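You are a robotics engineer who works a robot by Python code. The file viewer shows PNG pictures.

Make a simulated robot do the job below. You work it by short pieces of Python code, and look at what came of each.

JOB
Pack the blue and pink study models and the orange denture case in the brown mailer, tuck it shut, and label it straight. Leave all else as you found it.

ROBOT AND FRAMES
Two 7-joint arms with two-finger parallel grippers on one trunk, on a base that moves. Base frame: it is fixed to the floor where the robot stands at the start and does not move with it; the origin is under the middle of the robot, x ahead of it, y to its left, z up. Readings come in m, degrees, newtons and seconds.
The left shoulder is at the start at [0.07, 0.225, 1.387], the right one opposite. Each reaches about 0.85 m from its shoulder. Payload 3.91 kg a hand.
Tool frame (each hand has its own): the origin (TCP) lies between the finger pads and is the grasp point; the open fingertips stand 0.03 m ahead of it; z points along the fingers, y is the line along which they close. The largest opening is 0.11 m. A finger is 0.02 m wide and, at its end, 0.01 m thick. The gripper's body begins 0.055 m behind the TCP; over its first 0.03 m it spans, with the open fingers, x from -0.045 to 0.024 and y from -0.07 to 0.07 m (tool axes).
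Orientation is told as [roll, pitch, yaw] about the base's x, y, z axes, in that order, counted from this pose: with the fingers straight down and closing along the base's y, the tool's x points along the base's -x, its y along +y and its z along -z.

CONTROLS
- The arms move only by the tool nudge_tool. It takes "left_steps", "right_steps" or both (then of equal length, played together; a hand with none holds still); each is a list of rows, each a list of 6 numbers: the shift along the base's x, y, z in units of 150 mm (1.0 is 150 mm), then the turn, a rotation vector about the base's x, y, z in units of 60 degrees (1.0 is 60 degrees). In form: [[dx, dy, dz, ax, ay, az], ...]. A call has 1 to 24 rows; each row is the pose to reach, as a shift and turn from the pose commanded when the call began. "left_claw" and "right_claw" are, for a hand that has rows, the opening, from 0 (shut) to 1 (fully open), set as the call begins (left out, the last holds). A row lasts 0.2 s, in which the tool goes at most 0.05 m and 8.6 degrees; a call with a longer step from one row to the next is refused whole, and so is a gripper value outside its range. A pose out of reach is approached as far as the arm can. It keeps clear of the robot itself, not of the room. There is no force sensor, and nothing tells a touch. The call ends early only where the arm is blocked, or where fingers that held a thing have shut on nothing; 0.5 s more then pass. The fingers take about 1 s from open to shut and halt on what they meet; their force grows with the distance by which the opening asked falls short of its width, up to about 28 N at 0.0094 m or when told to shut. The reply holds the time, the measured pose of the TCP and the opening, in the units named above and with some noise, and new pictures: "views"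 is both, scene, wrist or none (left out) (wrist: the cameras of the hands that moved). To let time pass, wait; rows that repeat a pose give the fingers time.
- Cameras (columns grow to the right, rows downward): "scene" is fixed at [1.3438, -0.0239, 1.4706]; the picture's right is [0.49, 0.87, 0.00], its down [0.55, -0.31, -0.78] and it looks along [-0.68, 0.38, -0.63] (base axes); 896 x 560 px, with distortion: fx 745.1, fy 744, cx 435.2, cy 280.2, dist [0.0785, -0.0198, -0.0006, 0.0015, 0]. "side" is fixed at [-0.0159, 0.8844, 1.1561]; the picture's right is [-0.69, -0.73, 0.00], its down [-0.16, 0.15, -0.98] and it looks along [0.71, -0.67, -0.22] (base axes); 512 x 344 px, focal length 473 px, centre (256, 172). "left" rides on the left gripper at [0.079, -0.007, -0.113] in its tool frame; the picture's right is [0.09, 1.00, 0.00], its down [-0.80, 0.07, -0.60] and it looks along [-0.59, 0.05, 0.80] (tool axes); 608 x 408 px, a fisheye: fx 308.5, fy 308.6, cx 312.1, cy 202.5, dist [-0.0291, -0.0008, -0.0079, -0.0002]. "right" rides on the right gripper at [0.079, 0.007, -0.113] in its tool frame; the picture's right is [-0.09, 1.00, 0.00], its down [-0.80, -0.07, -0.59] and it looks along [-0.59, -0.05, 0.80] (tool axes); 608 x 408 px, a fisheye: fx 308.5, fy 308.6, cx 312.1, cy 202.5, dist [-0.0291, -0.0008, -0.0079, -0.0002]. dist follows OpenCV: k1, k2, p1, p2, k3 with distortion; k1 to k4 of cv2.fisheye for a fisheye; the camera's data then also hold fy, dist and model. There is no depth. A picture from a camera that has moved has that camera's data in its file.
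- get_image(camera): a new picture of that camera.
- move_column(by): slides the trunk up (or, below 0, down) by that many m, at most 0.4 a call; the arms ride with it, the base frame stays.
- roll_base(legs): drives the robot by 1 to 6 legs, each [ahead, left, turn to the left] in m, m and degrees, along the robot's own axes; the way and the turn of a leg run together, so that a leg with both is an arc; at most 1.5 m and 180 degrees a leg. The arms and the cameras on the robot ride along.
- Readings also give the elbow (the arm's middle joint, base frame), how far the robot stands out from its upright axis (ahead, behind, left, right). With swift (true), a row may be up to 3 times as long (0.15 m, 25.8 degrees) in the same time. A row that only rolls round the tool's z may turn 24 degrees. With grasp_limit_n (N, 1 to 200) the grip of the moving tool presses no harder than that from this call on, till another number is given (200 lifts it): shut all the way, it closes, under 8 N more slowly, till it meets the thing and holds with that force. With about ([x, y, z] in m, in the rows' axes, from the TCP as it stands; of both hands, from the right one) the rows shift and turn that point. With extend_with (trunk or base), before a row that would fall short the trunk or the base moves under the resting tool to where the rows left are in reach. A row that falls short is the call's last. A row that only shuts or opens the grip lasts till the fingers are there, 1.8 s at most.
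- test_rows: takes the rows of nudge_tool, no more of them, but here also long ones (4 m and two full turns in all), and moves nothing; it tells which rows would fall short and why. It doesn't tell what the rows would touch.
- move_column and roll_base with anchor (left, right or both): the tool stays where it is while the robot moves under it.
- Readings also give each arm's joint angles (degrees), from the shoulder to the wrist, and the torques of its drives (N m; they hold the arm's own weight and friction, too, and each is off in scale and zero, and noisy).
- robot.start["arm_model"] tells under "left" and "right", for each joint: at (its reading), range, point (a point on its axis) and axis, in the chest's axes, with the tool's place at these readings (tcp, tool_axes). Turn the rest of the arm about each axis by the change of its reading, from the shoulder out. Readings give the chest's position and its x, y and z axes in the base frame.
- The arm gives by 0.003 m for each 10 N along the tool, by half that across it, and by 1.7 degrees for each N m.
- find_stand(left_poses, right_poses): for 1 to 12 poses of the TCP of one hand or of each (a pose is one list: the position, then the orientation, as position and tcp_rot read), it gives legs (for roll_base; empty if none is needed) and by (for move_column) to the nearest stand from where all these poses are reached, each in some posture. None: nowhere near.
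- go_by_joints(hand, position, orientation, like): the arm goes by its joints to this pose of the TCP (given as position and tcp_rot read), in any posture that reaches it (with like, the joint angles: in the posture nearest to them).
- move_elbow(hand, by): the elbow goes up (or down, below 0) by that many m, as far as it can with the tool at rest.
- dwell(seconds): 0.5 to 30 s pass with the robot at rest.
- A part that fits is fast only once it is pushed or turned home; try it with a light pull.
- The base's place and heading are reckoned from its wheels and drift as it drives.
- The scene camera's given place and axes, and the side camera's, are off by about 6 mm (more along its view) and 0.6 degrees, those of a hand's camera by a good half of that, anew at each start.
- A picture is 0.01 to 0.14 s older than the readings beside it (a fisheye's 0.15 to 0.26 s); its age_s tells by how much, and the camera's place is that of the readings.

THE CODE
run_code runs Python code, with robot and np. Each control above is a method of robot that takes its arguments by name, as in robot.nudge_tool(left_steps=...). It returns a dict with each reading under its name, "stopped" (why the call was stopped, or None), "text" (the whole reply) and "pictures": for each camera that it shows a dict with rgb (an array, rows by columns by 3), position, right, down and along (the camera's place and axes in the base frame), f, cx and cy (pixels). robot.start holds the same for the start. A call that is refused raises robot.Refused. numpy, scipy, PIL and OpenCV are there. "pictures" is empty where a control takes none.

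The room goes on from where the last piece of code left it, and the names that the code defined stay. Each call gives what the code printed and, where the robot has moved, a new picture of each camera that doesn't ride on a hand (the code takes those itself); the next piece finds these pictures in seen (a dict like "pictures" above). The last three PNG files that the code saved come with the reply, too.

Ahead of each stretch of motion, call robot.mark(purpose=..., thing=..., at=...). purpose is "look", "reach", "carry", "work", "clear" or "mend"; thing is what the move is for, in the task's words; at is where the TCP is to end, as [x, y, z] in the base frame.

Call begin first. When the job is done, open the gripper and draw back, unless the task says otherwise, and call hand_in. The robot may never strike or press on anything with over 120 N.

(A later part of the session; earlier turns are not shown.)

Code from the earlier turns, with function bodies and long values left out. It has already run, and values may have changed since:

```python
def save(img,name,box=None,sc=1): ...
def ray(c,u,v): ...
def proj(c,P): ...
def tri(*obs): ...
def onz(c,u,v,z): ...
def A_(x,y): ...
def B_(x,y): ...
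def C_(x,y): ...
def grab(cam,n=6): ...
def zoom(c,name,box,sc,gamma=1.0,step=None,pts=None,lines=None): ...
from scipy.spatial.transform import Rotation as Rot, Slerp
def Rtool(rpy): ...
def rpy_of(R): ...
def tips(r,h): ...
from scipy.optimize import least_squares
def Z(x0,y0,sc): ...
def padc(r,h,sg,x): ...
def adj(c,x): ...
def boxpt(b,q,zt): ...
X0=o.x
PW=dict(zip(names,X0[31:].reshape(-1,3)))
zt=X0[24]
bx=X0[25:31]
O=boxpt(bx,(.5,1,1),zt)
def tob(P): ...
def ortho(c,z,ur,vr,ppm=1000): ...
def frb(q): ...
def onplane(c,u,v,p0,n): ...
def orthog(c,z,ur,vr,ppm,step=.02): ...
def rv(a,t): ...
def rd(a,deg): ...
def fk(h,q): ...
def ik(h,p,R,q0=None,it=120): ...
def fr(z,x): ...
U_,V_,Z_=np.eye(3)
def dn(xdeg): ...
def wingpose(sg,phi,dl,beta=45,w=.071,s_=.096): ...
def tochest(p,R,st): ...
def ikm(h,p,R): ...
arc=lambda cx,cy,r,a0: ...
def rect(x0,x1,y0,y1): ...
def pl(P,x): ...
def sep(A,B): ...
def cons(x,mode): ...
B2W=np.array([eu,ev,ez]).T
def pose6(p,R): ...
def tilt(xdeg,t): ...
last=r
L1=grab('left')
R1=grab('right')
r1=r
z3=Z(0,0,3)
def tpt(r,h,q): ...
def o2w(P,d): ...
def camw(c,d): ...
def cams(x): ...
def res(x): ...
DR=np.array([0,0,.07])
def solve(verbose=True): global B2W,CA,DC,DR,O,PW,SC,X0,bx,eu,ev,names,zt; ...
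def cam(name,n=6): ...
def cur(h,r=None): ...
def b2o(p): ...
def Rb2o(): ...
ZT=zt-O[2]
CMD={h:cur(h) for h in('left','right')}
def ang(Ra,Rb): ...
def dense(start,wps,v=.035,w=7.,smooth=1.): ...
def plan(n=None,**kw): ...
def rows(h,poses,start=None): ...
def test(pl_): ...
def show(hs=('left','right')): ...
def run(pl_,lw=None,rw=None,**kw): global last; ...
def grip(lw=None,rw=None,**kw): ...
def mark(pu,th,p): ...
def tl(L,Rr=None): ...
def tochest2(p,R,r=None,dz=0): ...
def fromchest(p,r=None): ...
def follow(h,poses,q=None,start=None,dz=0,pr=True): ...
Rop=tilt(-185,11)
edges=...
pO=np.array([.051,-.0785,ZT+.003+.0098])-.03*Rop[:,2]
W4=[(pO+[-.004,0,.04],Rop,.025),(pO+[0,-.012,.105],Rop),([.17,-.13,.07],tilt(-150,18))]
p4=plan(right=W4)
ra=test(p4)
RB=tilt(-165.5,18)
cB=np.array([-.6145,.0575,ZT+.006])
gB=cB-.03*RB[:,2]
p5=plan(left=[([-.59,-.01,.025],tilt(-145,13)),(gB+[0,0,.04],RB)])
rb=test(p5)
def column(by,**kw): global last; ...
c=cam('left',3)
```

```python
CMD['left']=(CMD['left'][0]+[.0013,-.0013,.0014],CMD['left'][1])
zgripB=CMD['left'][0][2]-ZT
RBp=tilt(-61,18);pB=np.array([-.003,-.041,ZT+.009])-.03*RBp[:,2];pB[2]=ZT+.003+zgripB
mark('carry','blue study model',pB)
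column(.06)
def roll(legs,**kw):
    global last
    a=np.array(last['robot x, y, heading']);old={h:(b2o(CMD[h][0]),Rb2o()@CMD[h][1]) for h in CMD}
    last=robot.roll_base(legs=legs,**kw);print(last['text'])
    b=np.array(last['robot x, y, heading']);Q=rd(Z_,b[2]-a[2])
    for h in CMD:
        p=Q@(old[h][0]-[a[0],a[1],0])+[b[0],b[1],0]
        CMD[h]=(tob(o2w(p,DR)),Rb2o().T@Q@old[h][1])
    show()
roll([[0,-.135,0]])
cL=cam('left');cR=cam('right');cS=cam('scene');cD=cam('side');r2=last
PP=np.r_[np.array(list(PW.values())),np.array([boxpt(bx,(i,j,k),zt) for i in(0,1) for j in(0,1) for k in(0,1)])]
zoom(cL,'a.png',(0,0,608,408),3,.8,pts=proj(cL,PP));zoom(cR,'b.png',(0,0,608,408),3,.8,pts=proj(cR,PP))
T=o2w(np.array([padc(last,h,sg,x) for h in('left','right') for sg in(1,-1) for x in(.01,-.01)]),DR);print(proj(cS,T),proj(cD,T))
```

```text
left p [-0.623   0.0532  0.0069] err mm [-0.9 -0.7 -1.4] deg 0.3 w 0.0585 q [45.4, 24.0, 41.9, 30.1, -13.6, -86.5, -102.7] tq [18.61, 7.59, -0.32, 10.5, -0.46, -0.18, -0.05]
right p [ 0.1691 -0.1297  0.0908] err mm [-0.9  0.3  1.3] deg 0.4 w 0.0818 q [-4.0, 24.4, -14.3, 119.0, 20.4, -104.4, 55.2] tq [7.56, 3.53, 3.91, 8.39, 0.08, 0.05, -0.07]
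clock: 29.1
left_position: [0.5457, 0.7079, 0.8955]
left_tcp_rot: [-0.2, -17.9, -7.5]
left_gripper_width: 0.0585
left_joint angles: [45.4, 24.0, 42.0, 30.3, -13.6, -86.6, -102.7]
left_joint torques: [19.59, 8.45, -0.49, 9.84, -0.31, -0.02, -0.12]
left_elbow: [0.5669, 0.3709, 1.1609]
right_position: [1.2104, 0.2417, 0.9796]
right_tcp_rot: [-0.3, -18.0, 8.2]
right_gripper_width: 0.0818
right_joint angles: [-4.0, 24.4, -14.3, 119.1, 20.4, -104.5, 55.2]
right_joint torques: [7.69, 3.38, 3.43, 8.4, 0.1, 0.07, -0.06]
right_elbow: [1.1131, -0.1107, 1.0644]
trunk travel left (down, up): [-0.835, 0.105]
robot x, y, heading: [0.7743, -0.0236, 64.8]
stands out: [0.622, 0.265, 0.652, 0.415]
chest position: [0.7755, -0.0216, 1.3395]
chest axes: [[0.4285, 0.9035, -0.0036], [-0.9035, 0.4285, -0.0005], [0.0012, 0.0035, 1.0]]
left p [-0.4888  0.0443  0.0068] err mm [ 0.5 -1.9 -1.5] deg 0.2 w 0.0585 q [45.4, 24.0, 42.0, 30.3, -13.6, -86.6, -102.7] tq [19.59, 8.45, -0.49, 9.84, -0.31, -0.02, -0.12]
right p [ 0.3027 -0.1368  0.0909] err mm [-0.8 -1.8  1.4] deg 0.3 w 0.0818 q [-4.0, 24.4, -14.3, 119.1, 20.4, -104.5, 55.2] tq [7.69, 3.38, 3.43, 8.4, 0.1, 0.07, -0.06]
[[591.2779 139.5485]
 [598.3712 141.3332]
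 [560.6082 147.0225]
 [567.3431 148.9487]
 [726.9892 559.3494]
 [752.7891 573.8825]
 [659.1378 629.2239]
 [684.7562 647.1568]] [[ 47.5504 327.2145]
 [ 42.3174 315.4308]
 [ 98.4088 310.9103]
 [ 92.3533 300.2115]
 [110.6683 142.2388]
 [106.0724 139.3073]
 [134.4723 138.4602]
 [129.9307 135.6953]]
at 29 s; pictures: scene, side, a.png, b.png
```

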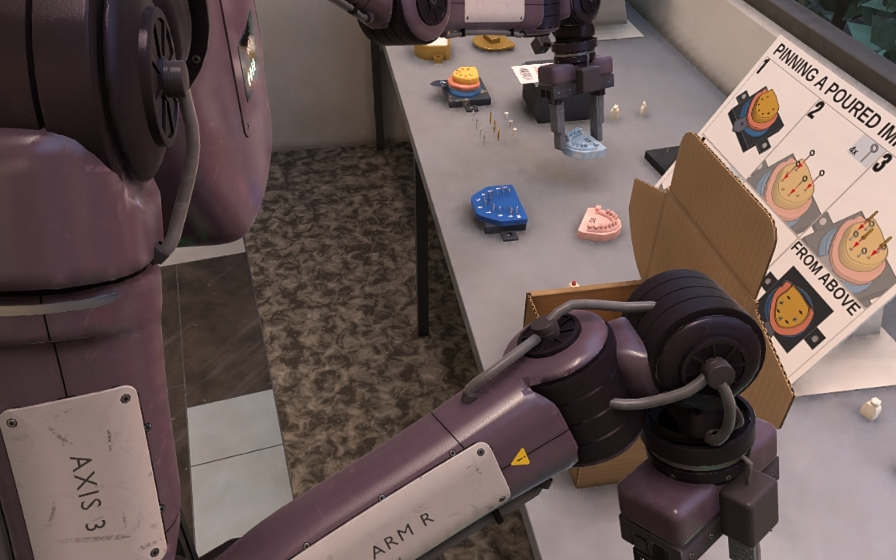

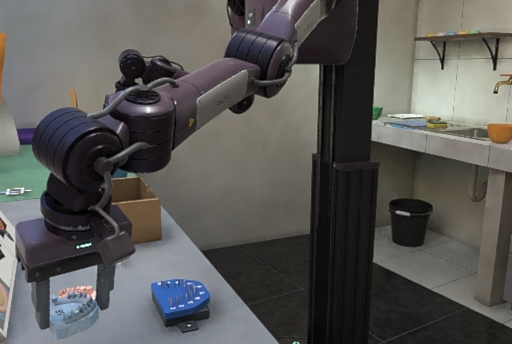

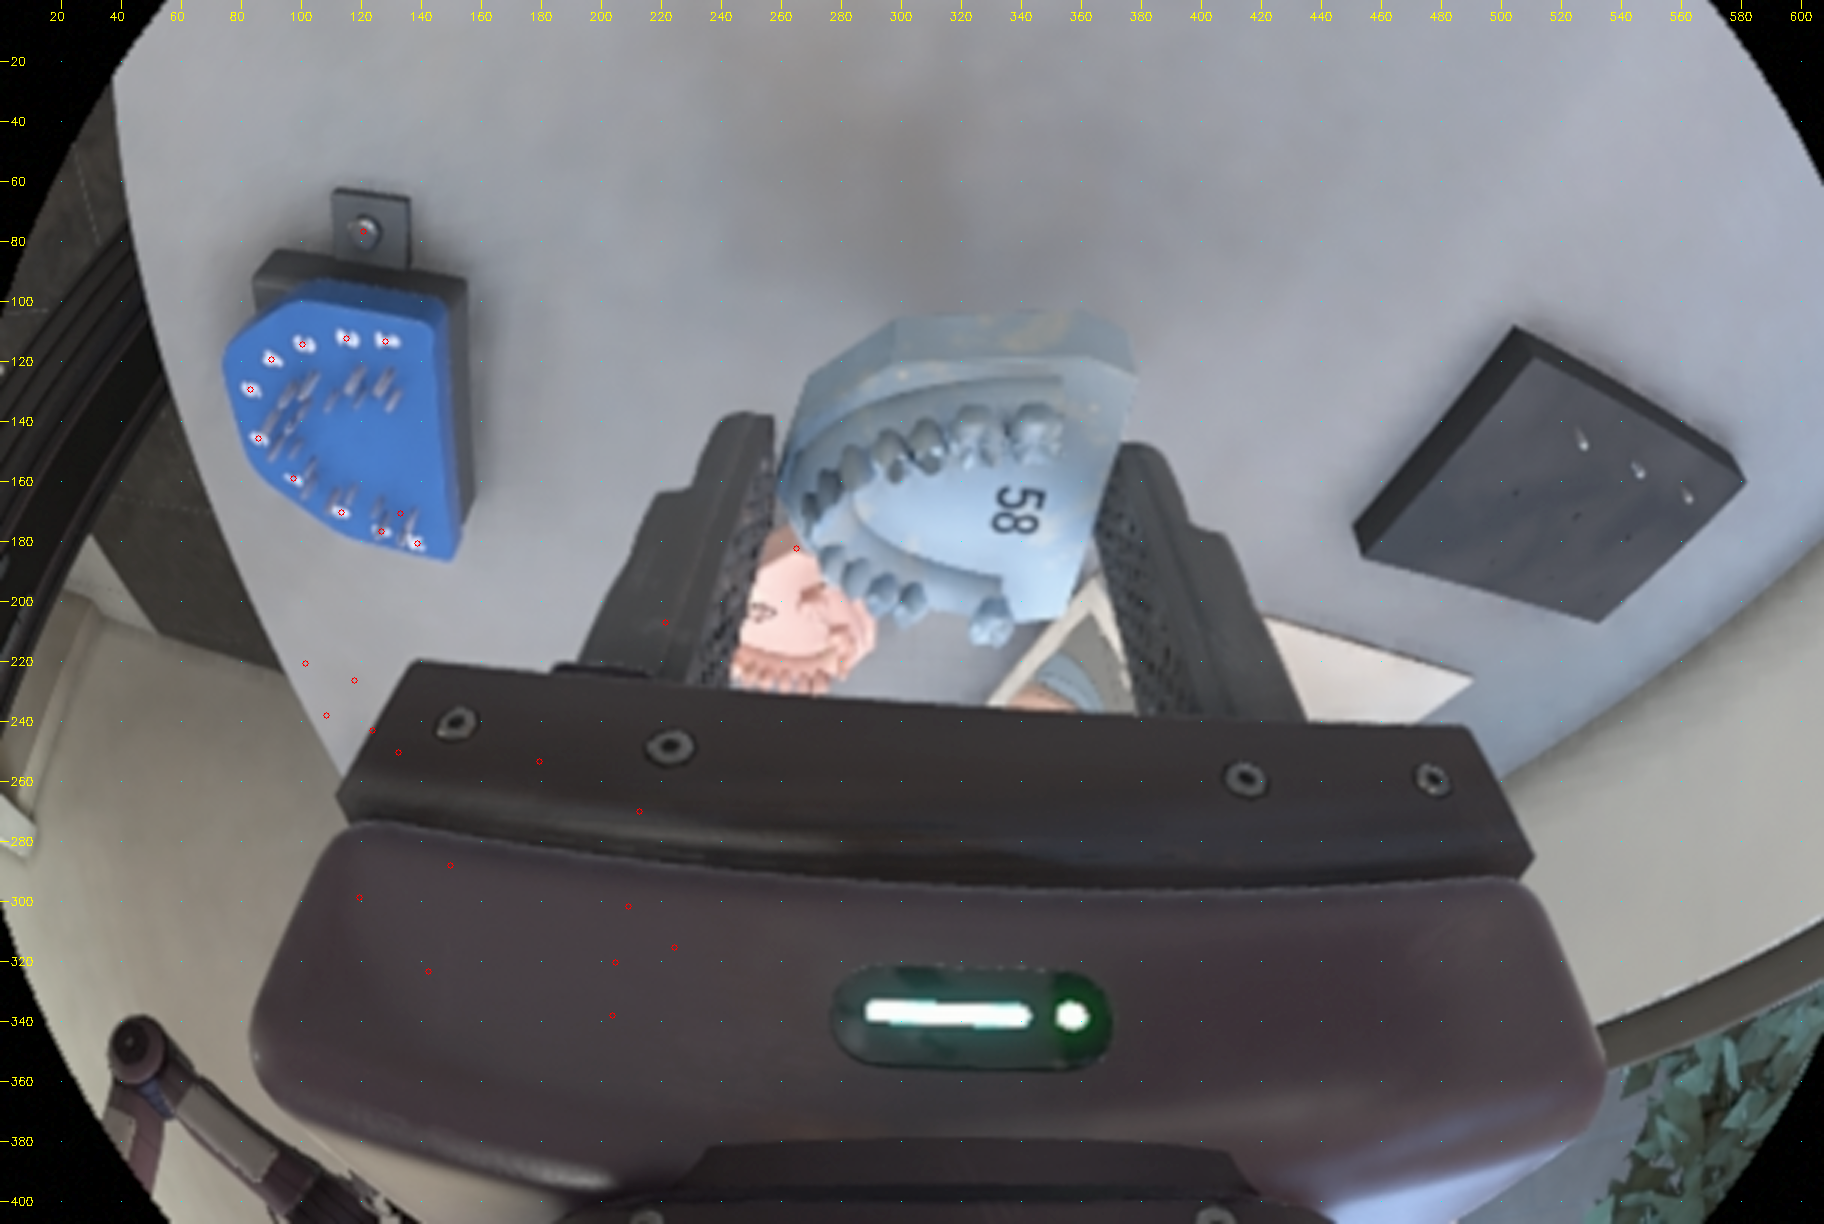

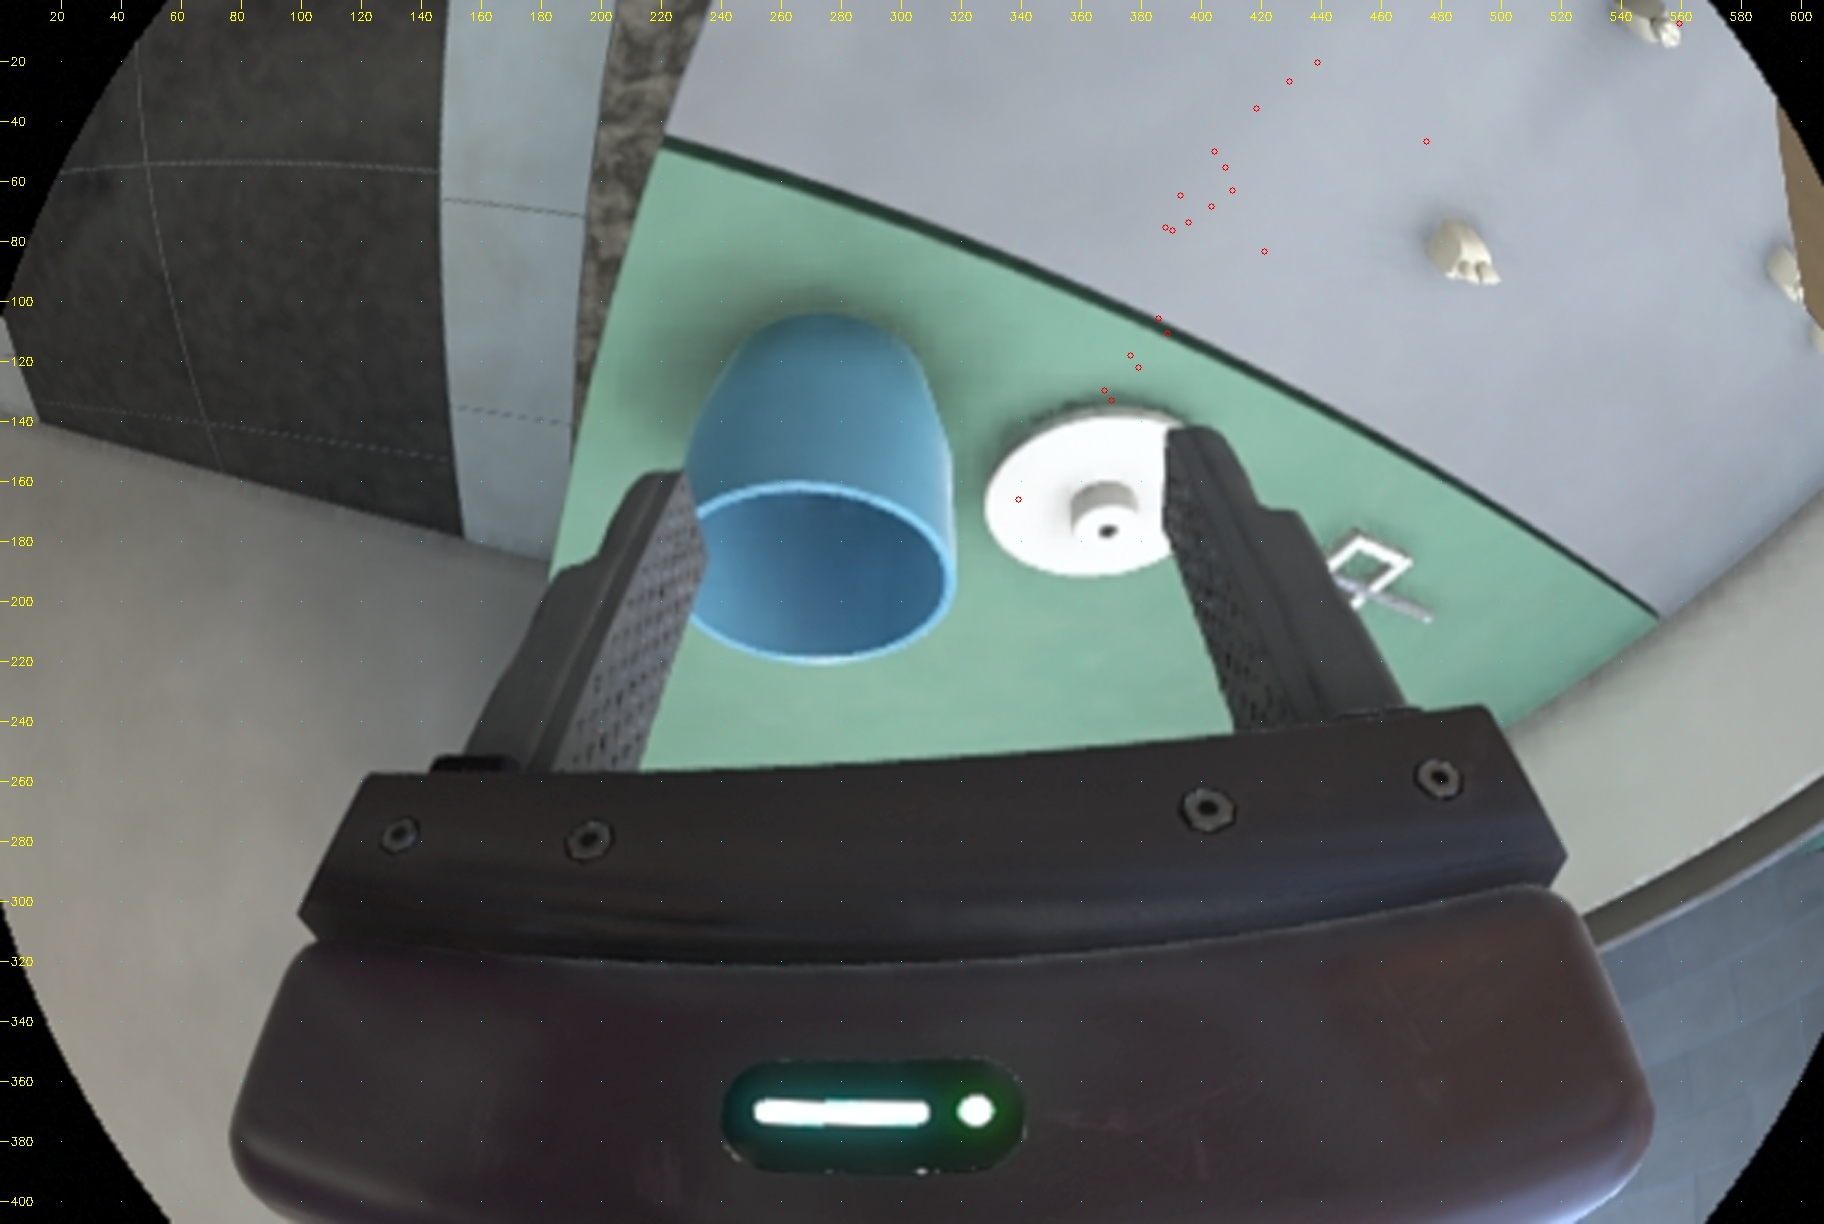

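```python
CMD['left']=(CMD['left'][0]+[0,-.001,-.001],CMD['left'][1]);CMD['right']=(CMD['right'][0]+[-.0005,-.001,.001],CMD['right'][1])
W=[([-.37,-.055,.035],tilt(-122,18)),([-.16,-.11,.062],tilt(-75,18)),(pB+[-.01,-.03,.105],RBp),(pB+[0,-.008,.05],RBp,.028)]
p=plan(left=W,v=.04);rr=test(p);test(dict(left=[w[:2] for w in W]+[(pB,RBp)]));follow('left',W+[(pB,RBp)])
if 'every row' in rr['text']:
    run(p)
    c=cam('left');zoom(c,'a.png',(0,0,608,408),3,.7,lines=[proj(c,frb(e)) for e in edges()])
```

```text
{'left': 21} left hand would fall short: row 14 (row 14: the arm would meet the robot's body; short by 0.02 m and 4.0 degrees; another posture of the arm reaches the last pose; with extend_with the robot looks for a place from which the rows are in reach)
{'left': 5} every row is in reach
   [-0.37  -0.055  0.035] [ 14. -10.  42.  98.   1. -95. -71.] e 0.0000 elbow [-0.18 -0.38  0.17]
   [-0.16  -0.11   0.062] [ -3.  20. -29. 118.  38. -94.  14.] e 0.0000 elbow [-0.32 -0.46  0.17]
   [-0.009 -0.079  0.056] [  23.   11.  -57.   96.   40. -101.   48.] e 0.0000 elbow [-0.25 -0.34  0.18]
   [ 0.001 -0.057  0.001] [ 20.   4. -52.  83.  38. -90.  45.] e 0.0000 elbow [-0.22 -0.35  0.17]
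   [ 0.001 -0.049 -0.049] [ 17.  -1. -47.  73.  34. -80.  44.] e 0.0000 elbow [-0.2  -0.37  0.17]
at 29 s; pictures: scene, side
```

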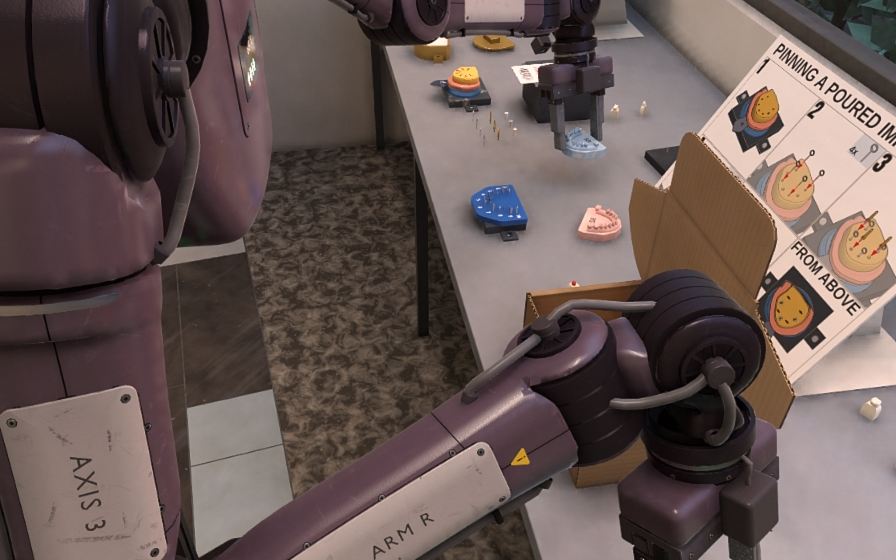

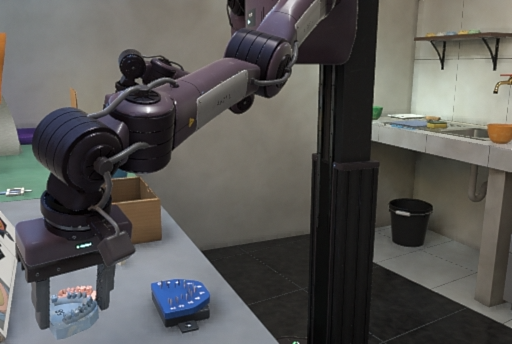

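```python
for W in ([([-.40,-.02,.02],tilt(-115,20)),([-.27,-.085,.045],tilt(-65,23)),([-.16,-.10,.062],tilt(-55,22)),(pB+[-.01,-.03,.105],RBp),(pB+[0,-.008,.05],RBp,.028)],):
    p=plan(left=W,v=.042,w=8);rr=test(p);follow('left',W+[(pB,RBp)])
    if 'every row' in rr['text']:
        run(p)
        c=cam('left');zoom(c,'a.png',(0,0,608,408),3,.7,lines=[proj(c,frb(e)) for e in edges()]);break
```

```text
{'left': 24} every row is in reach
   [-0.4  -0.02  0.02] [ 20.  -6.  44.  87.   6. -89. -70.] e 0.0000 elbow [-0.19 -0.35  0.17]
   [-0.27  -0.085  0.045] [ -6.  10. -11. 112.  57. -82. -17.] e 0.0000 elbow [-0.27 -0.48  0.15]
   [-0.16  -0.1    0.062] [  18.   33.  -57.  111.   66. -101.   29.] e 0.0000 elbow [-0.36 -0.37  0.21]
   [-0.009 -0.079  0.056] [  28.   11.  -64.   93.   58. -104.   35.] e 0.0000 elbow [-0.25 -0.32  0.19]
   [ 0.001 -0.057  0.001] [ 21.   1. -54.  80.  55. -89.  29.] e 0.0000 elbow [-0.2  -0.35  0.17]
   [ 0.001 -0.049 -0.049] [ 17.  -5. -45.  70.  48. -77.  29.] e 0.0000 elbow [-0.17 -0.37  0.17]
t 35.5
left p [ 0.0001 -0.0564  0.0016] err mm [-1.4  0.7  0.3] deg 0.4 w 0.0585 q [18.4, 6.1, -47.3, 86.1, 12.1, -90.6, 66.0] tq [13.05, -3.97, 2.21, 11.22, 0.27, 0.26, -0.09]
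at 35 s; pictures: scene, side, a.png
```

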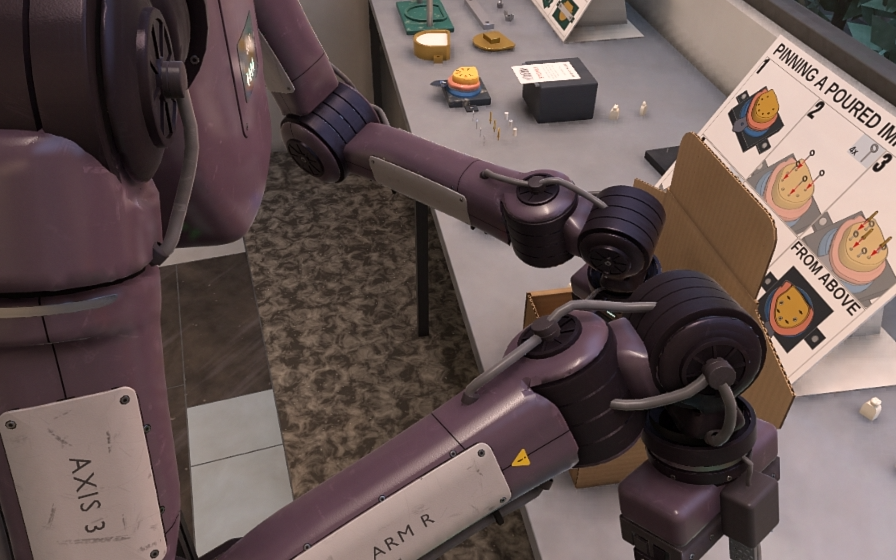

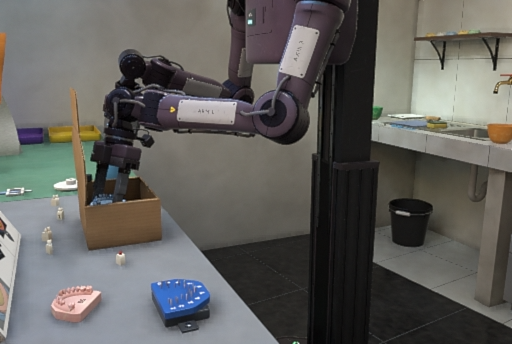

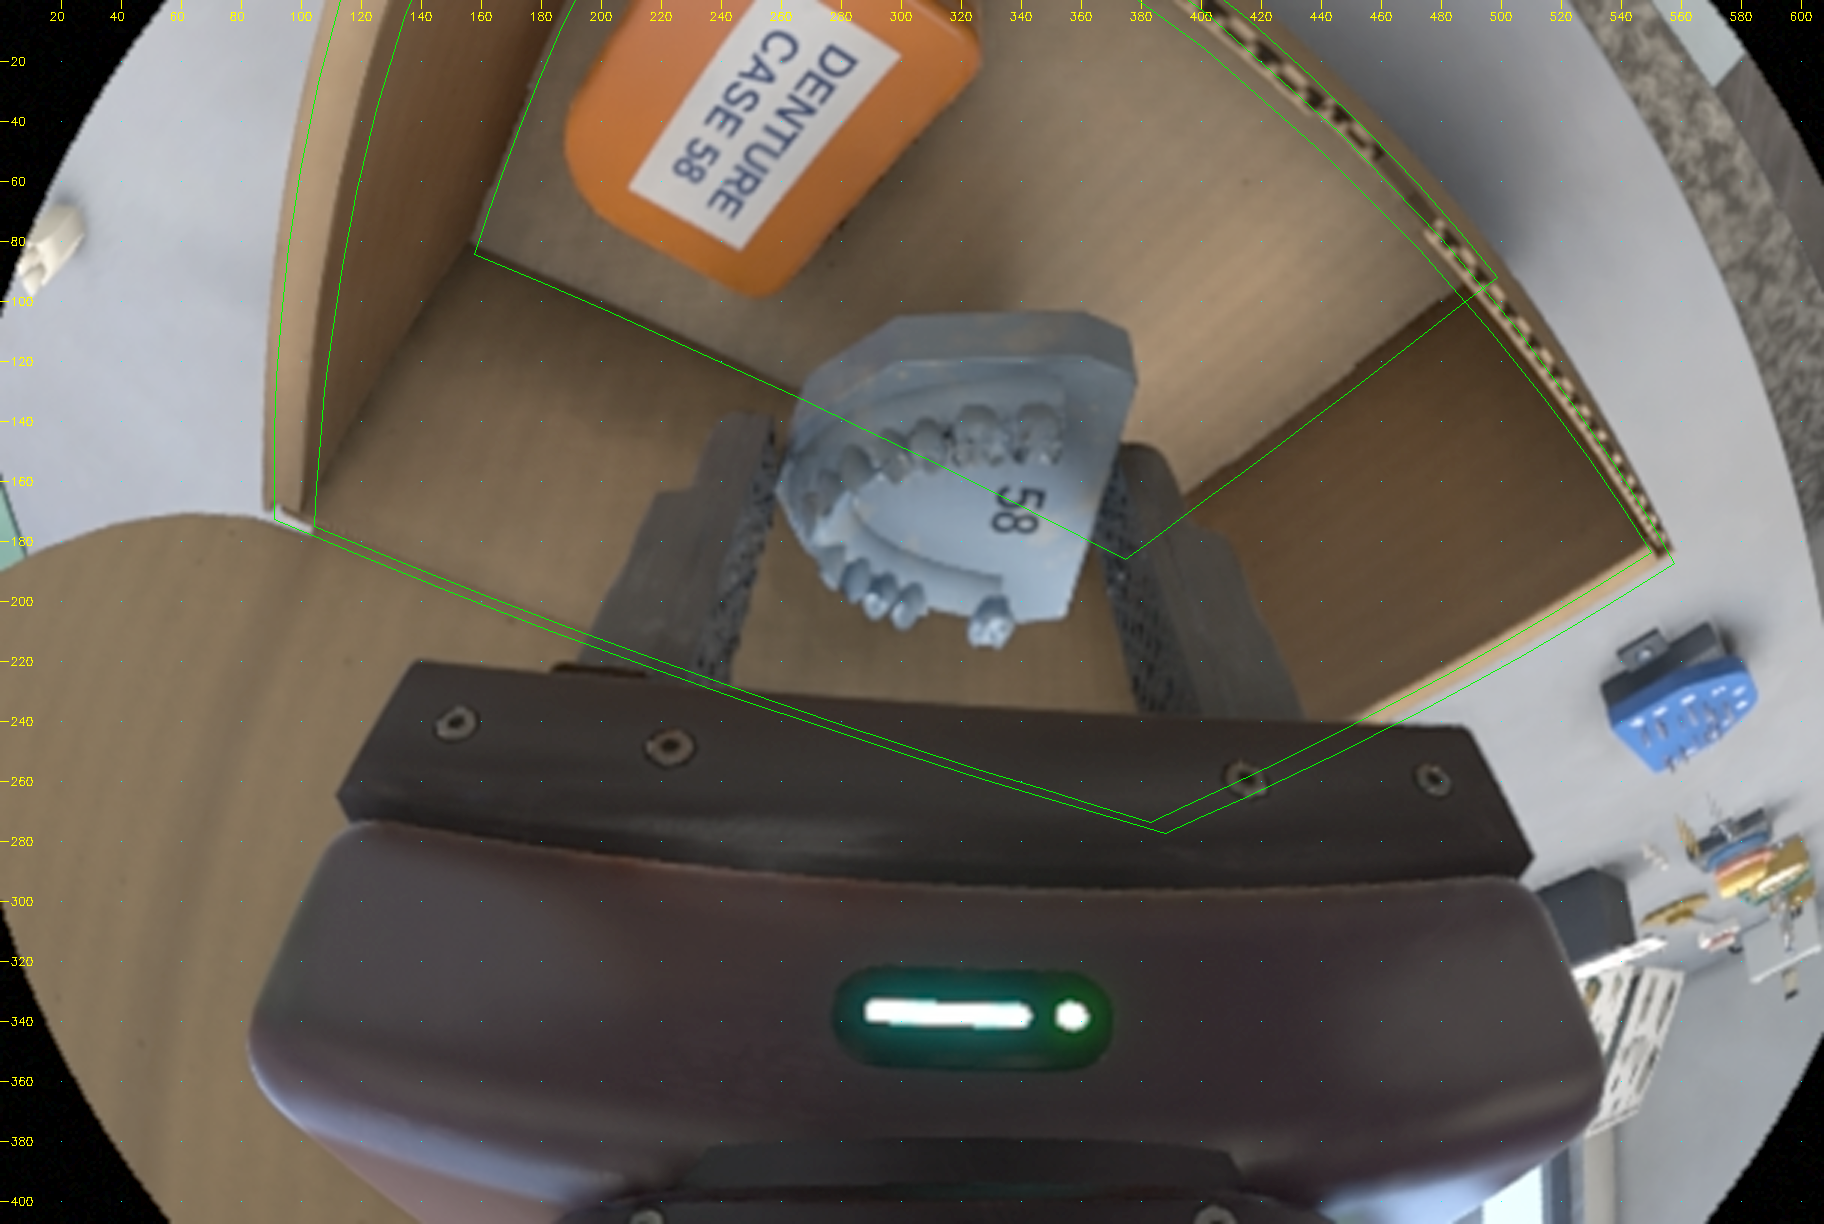

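```python
def locate(c,lines=(),points=(),pr=True):
    """lines: (point on line, direction, [pixels]) in box frame; points:(P,pixel). returns corrected camera"""
    def mk(x):
        d=dict(c);d['position']=c['position']+B2W@x[:3];Q=Rot.from_rotvec(B2W@x[3:6]).as_matrix()
        for k in('right','down','along'): d[k]=Q@c[k]
        return d
    def f(x):
        d=mk(x);r=list(x[:3]/.005)+list(x[3:6]/np.radians([.25,.25,.4]))
        for p,a,uvs in lines:
            P=frb(p);A=B2W@np.array(a,float)
            for uv in uvs:
                o,dd=ray(d,*uv);n=np.cross(P-o,A);r.append(308*dd@n/np.linalg.norm(n)/.8)
        for p,uv in points: r+=list((proj(d,frb(p))-uv)/.8)
        return np.array(r)
    o=least_squares(f,np.zeros(6),x_scale=.003)
    if pr: print('shift',o.x[:3],np.degrees(o.x[3:]),'res',np.round(o.fun[6:]*.8,1))
    return mk(o.x)
MOUNT={}
for h,c_,r_ in(('left',L1,r1),('right',R1,r1)):
    sg=-1 if h=='left' else 1
    Rm=np.array([[-.088*sg,.9961,0],[-.8015,-.0708*sg,-.594],[-.5915,-.0523*sg,.8045]]).T
    U,_,Vt=np.linalg.svd(Rm);Rm=U@Vt;i=2 if h=='left' else 3
    MOUNT[h]=(np.array([.079,.007*sg,-.113])+Rm@X0[6*i:6*i+3],Rm@Rot.from_rotvec(X0[6*i+3:6*i+6]).as_matrix())
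def tcp_from_cam(c,h):
    Rc=B2W.T@np.array([c['right'],c['down'],c['along']]).T;R=Rc@MOUNT[h][1].T
    return tob(c['position'])-R@MOUNT[h][0],R
zz=lambda L:[z3(*p) for p in L]
c2_=locate(c,[([.1086,0,0],V_,zz([(322,0),(281,200),(265,400),(263,505)])),([.0995,0,0],V_,zz([(392,0),(333,200),(306,400),(301,510)])),
([-.0995,0,0],V_,zz([(1356,718),(1500,632),(1645,547)])),([-.1086,0,0],V_,zz([(1380,720),(1500,649),(1660,560)])),
([0,-.141,0],U_,zz([(1172,0),(1300,103),(1500,320),(1645,540)])),([0,-.0032,-.084],U_,zz([(472,243),(640,317),(800,391)])),([-.0995,0,-.084],V_,zz([(1185,497),(1450,298)]))])
pt_,Rt_=tcp_from_cam(c2_,'left');print('tcp by picture',pt_,'cmd',CMD['left'][0],ang(Rt_,CMD['left'][1]))
ztop=pt_[2]-zgripB+.0108
save(np.hstack([orthog(c2_,O[2]-.084+.0256,(-.05,.11),(-.145,0),5000,.01),orthog(c2_,O[2]+ztop,(-.08,.08),(-.145,0),5000,.01)]),'a.png')
zoom(c2_,'b.png',(0,0,608,408),3,.7,lines=[proj(c2_,frb(e)) for e in edges()]);
```

```text
shift [-0.0022  0.0022  0.0007] [0.031  0.0811 0.4167] res [ 0.2 -0.5 -1.2 -0.7 -0.5  1.5  0.7 -0.  -2.2 -0.1 -1.   0.1  2.   0.1 -0.7  1.2  0.8 -1.7 -0.  -0.2 -0.1  1.   0.5]
tcp by picture [-0.0027 -0.0556  0.0023] cmd [ 0.0015 -0.0571  0.0013] 0.6508813604765311
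at 35 s; pictures: a.png, b.png
```

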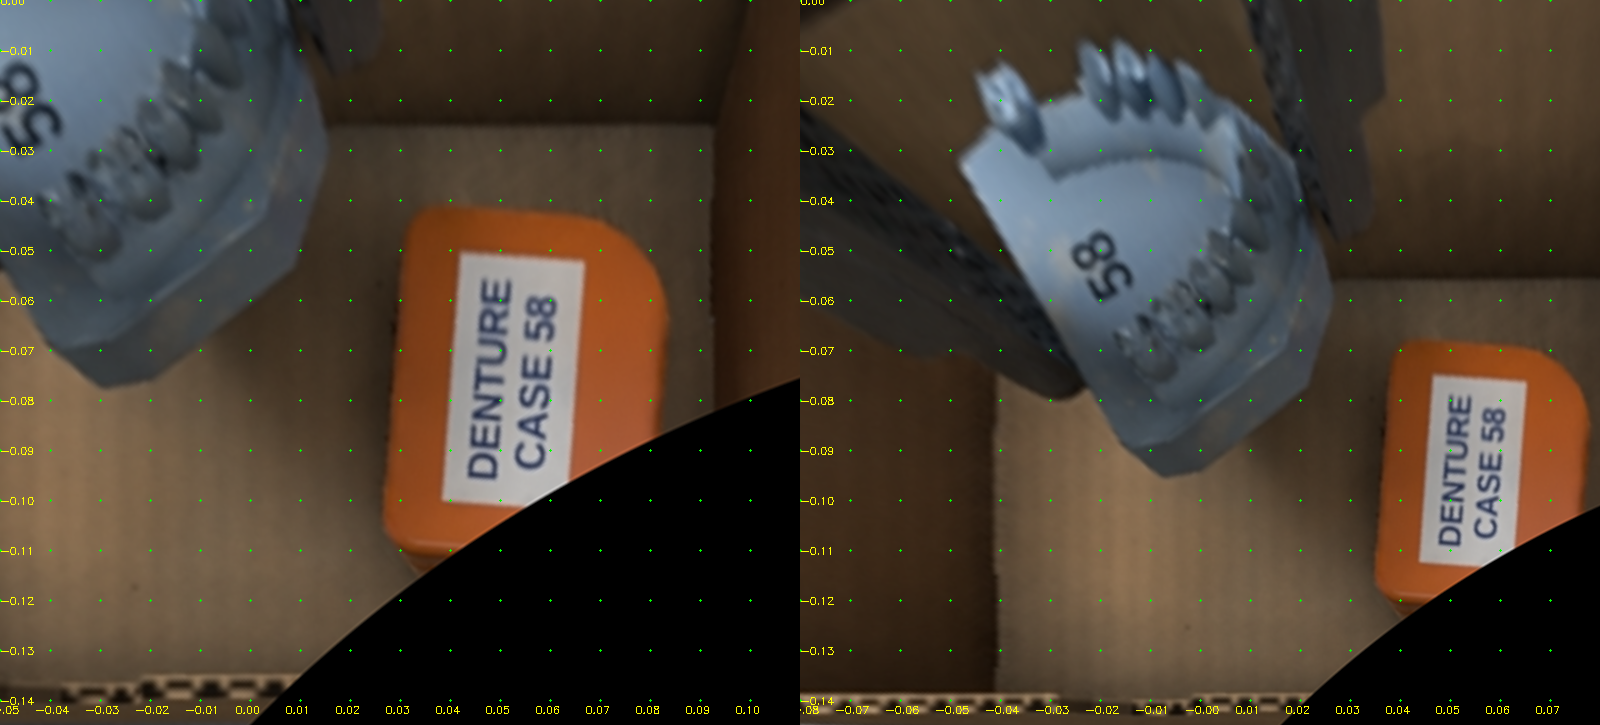

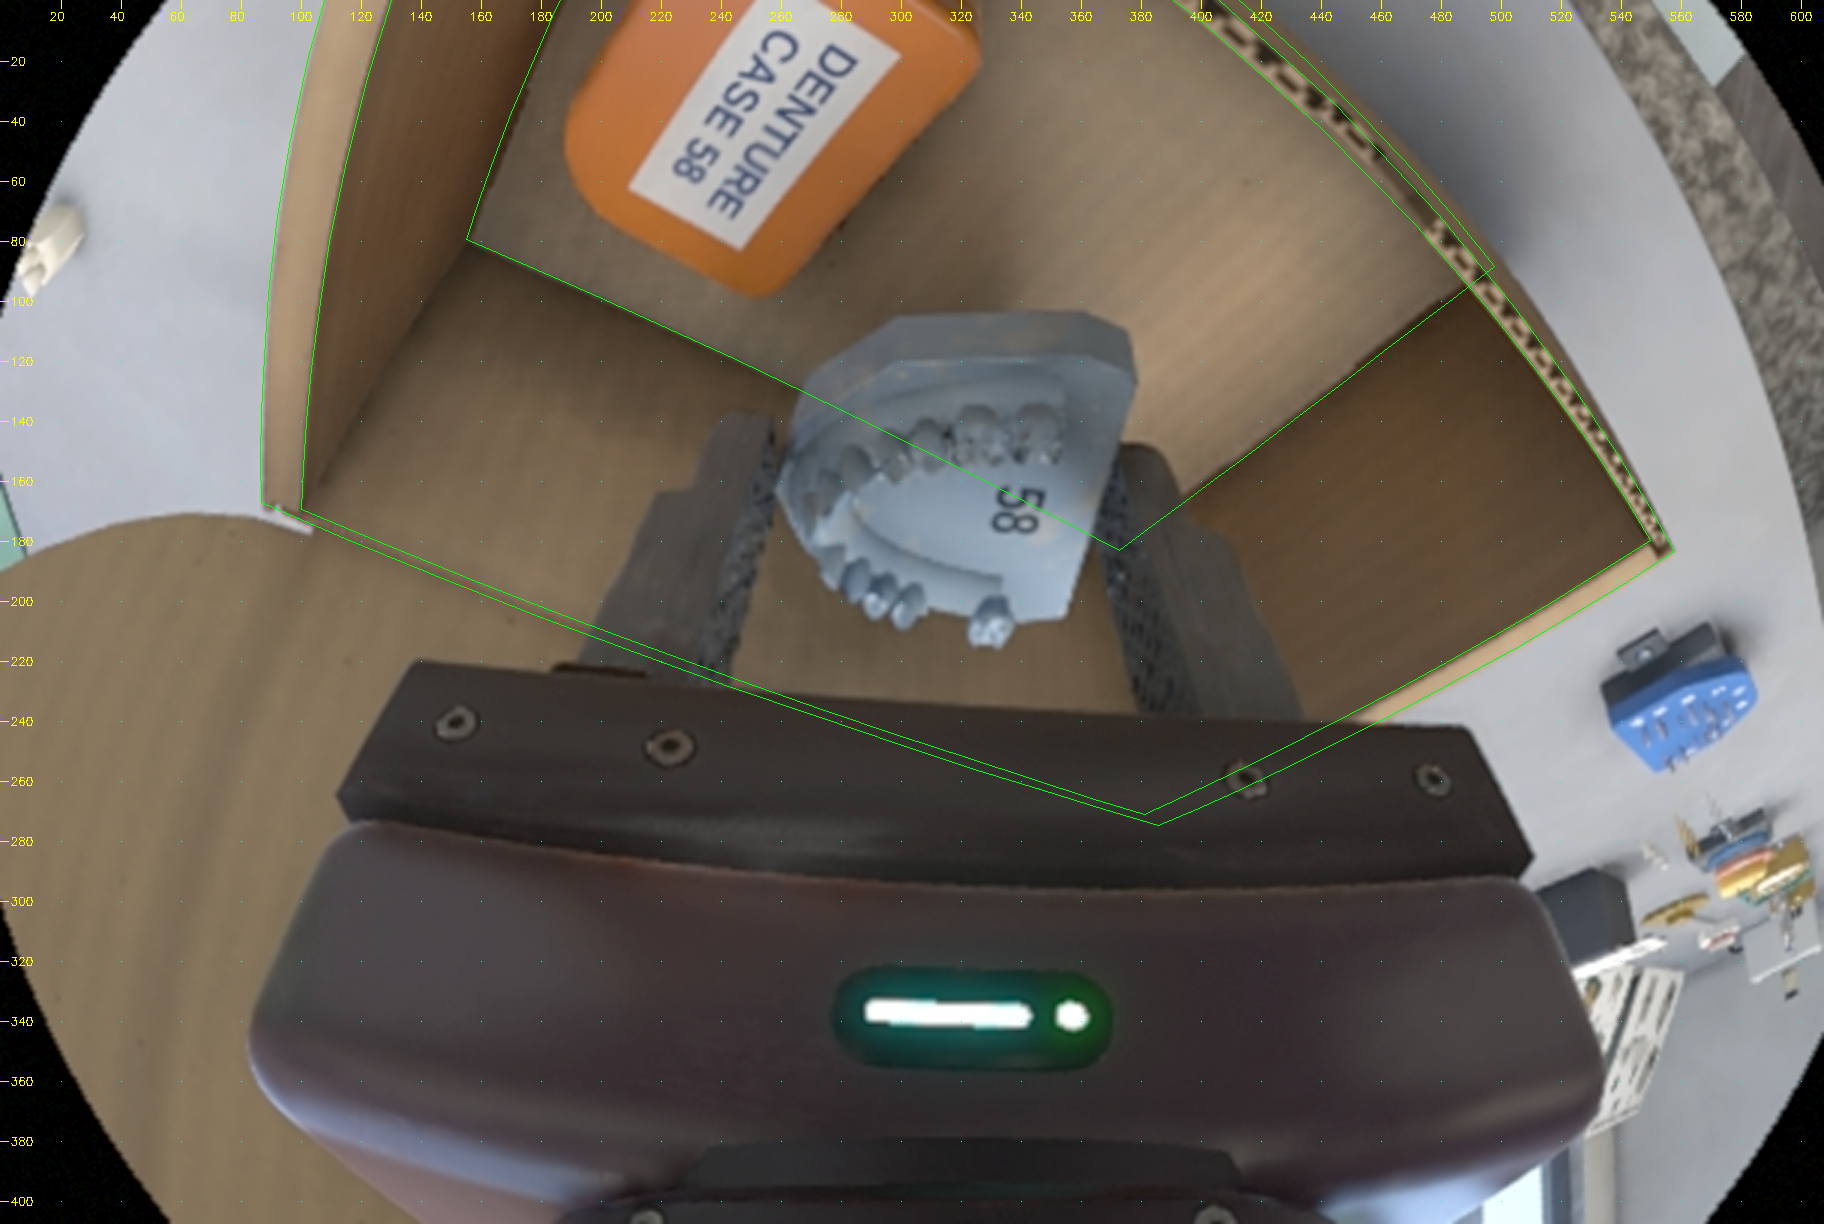

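```python
LOC=[('left',pt_-CMD['left'][0],CMD['left'][0])]
pB=CMD['left'][0]+[.002,.008,-.0502]
mark('carry','blue study model',pB)
run(plan(left=[(pB,RBp,.022)]))
mark('clear','blue study model',pB+[0,-.025,.105])
grip(lw=.067)
c=cam('left',3);zoom(c,'a.png',(0,0,608,408),2,.7)
RP=tilt(-31,4);cP=np.array([-.3372,.0416,ZT+.0045]);gP=cP-.03*RP[:,2]
RPp=tilt(0,4);pP=np.array([-.049,-.086,ZT+.0075])-.03*RPp[:,2]
Wc=[(pB+[.003,-.006,.035],RBp,.025),(pB+[-.005,-.03,.105],RBp)]
Wr=[([-.16,-.105,.06],tilt(-52,20)),([-.31,-.09,.035],tilt(-40,12)),(gP+[0,0,.04],RP)]
test(dict(left=[w[:2] for w in Wc+Wr]+[(gP,RP),([-.31,-.09,.04],tilt(-20,8)),([-.17,-.095,.06],tilt(-10,8)),(pP+[0,0,.105],RPp),(pP,RPp)]))
p=plan(left=Wc+Wr,v=.042);test(p);
```

```text
t 36.9
left p [ 0.003  -0.049  -0.0486] err mm [-0.5  0.1  0.3] deg 0.5 w 0.0585 q [18.6, 3.5, -47.3, 75.9, 12.2, -82.0, 66.3] tq [13.15, -4.08, 1.54, 10.24, 0.28, 0.12, -0.08]
t 37.6
left p [ 0.0029 -0.0477 -0.049 ] err mm [-0.6  1.4 -0.1] deg 0.2 w 0.0673 q [18.5, 3.6, -47.2, 75.8, 12.0, -81.8, 66.0] tq [13.75, -4.82, 1.71, 10.55, 0.36, 0.07, -0.08]
{'left': 10} every row is in reach
{'left': 17} every row is in reach
at 38 s; pictures: scene, side, a.png
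```

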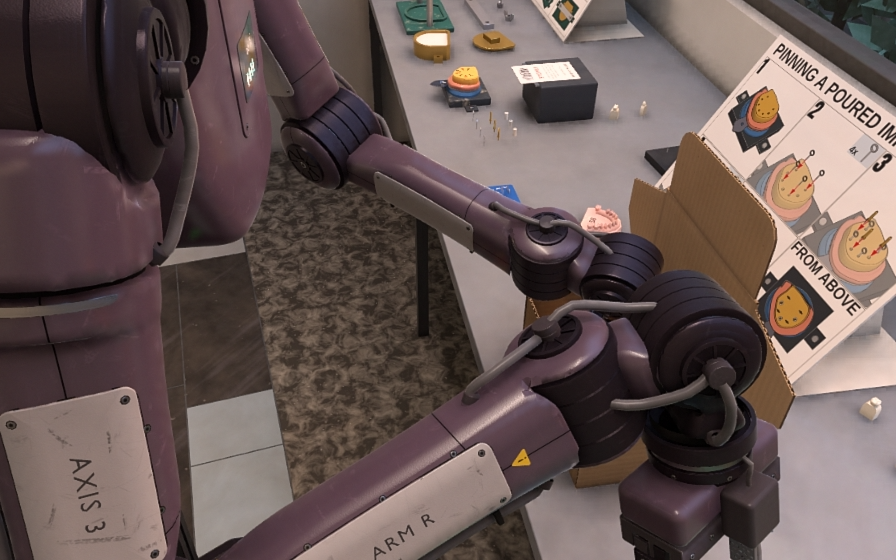

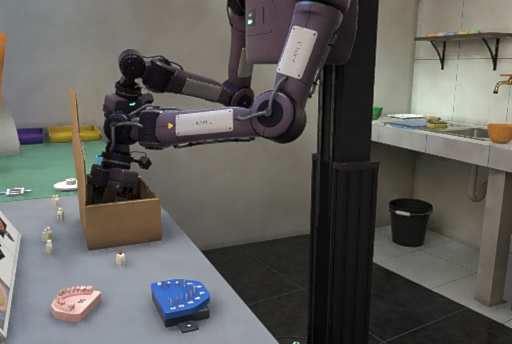

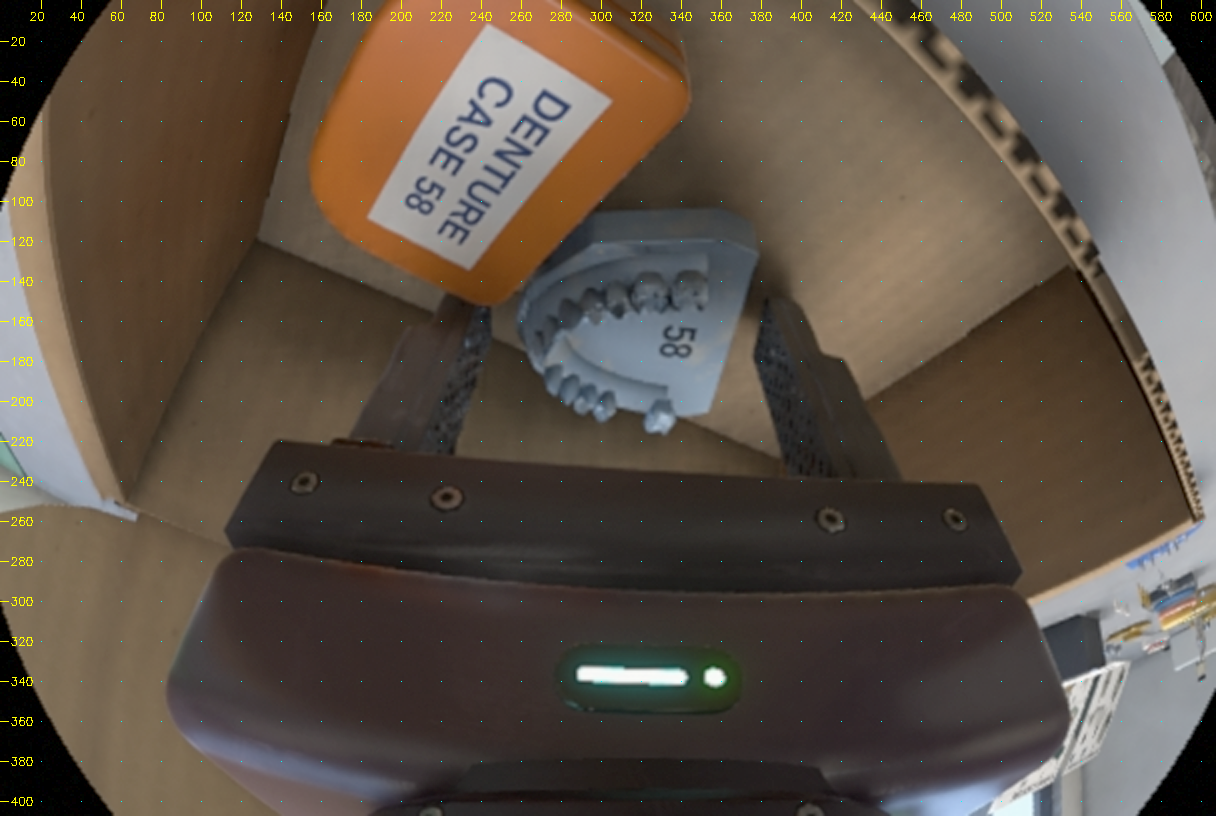

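```python
Wc=[(pB+[0,-.001,.033],RBp,.025),(pB+[-.015,-.035,.105],RBp)]
mark('clear','blue study model',Wc[-1][0])
run(plan(left=Wc,v=.042))
mark('reach','pink study model',gP)
run(plan(left=Wr,v=.045),lw=.082)
c=cam('left');zoom(c,'a.png',(0,0,608,408),3,.8,pts=proj(c,np.array(list(PW.values()))))
save(orthog(c,O[2]-.0765,(-.40,-.28),(-.02,.10),6000,.01),'b.png');print(tcp_from_cam(c,'left')[0],CMD['left'][0])
```

```text
t 39.3
left p [-0.0126 -0.086   0.0572] err mm [-1.  -1.9  1.1] deg 0.2 w 0.0673 q [17.2, 11.0, -48.6, 100.3, 13.8, -100.3, 65.6] tq [12.14, -2.9, 2.52, 10.18, 0.25, 0.08, -0.09]
t 42.7
left p [-0.3364  0.0397 -0.0124] err mm [-1.  -0.8  0.3] deg 0.2 w 0.0824 q [25.2, 7.1, 9.2, 65.2, 16.6, -88.5, 34.4] tq [17.06, 3.45, 0.09, 11.0, 0.1, 0.06, -0.07]
[-0.3362  0.0399 -0.0125] [-0.3354  0.0405 -0.0127]
at 43 s; pictures: scene, side, a.png, b.png
```

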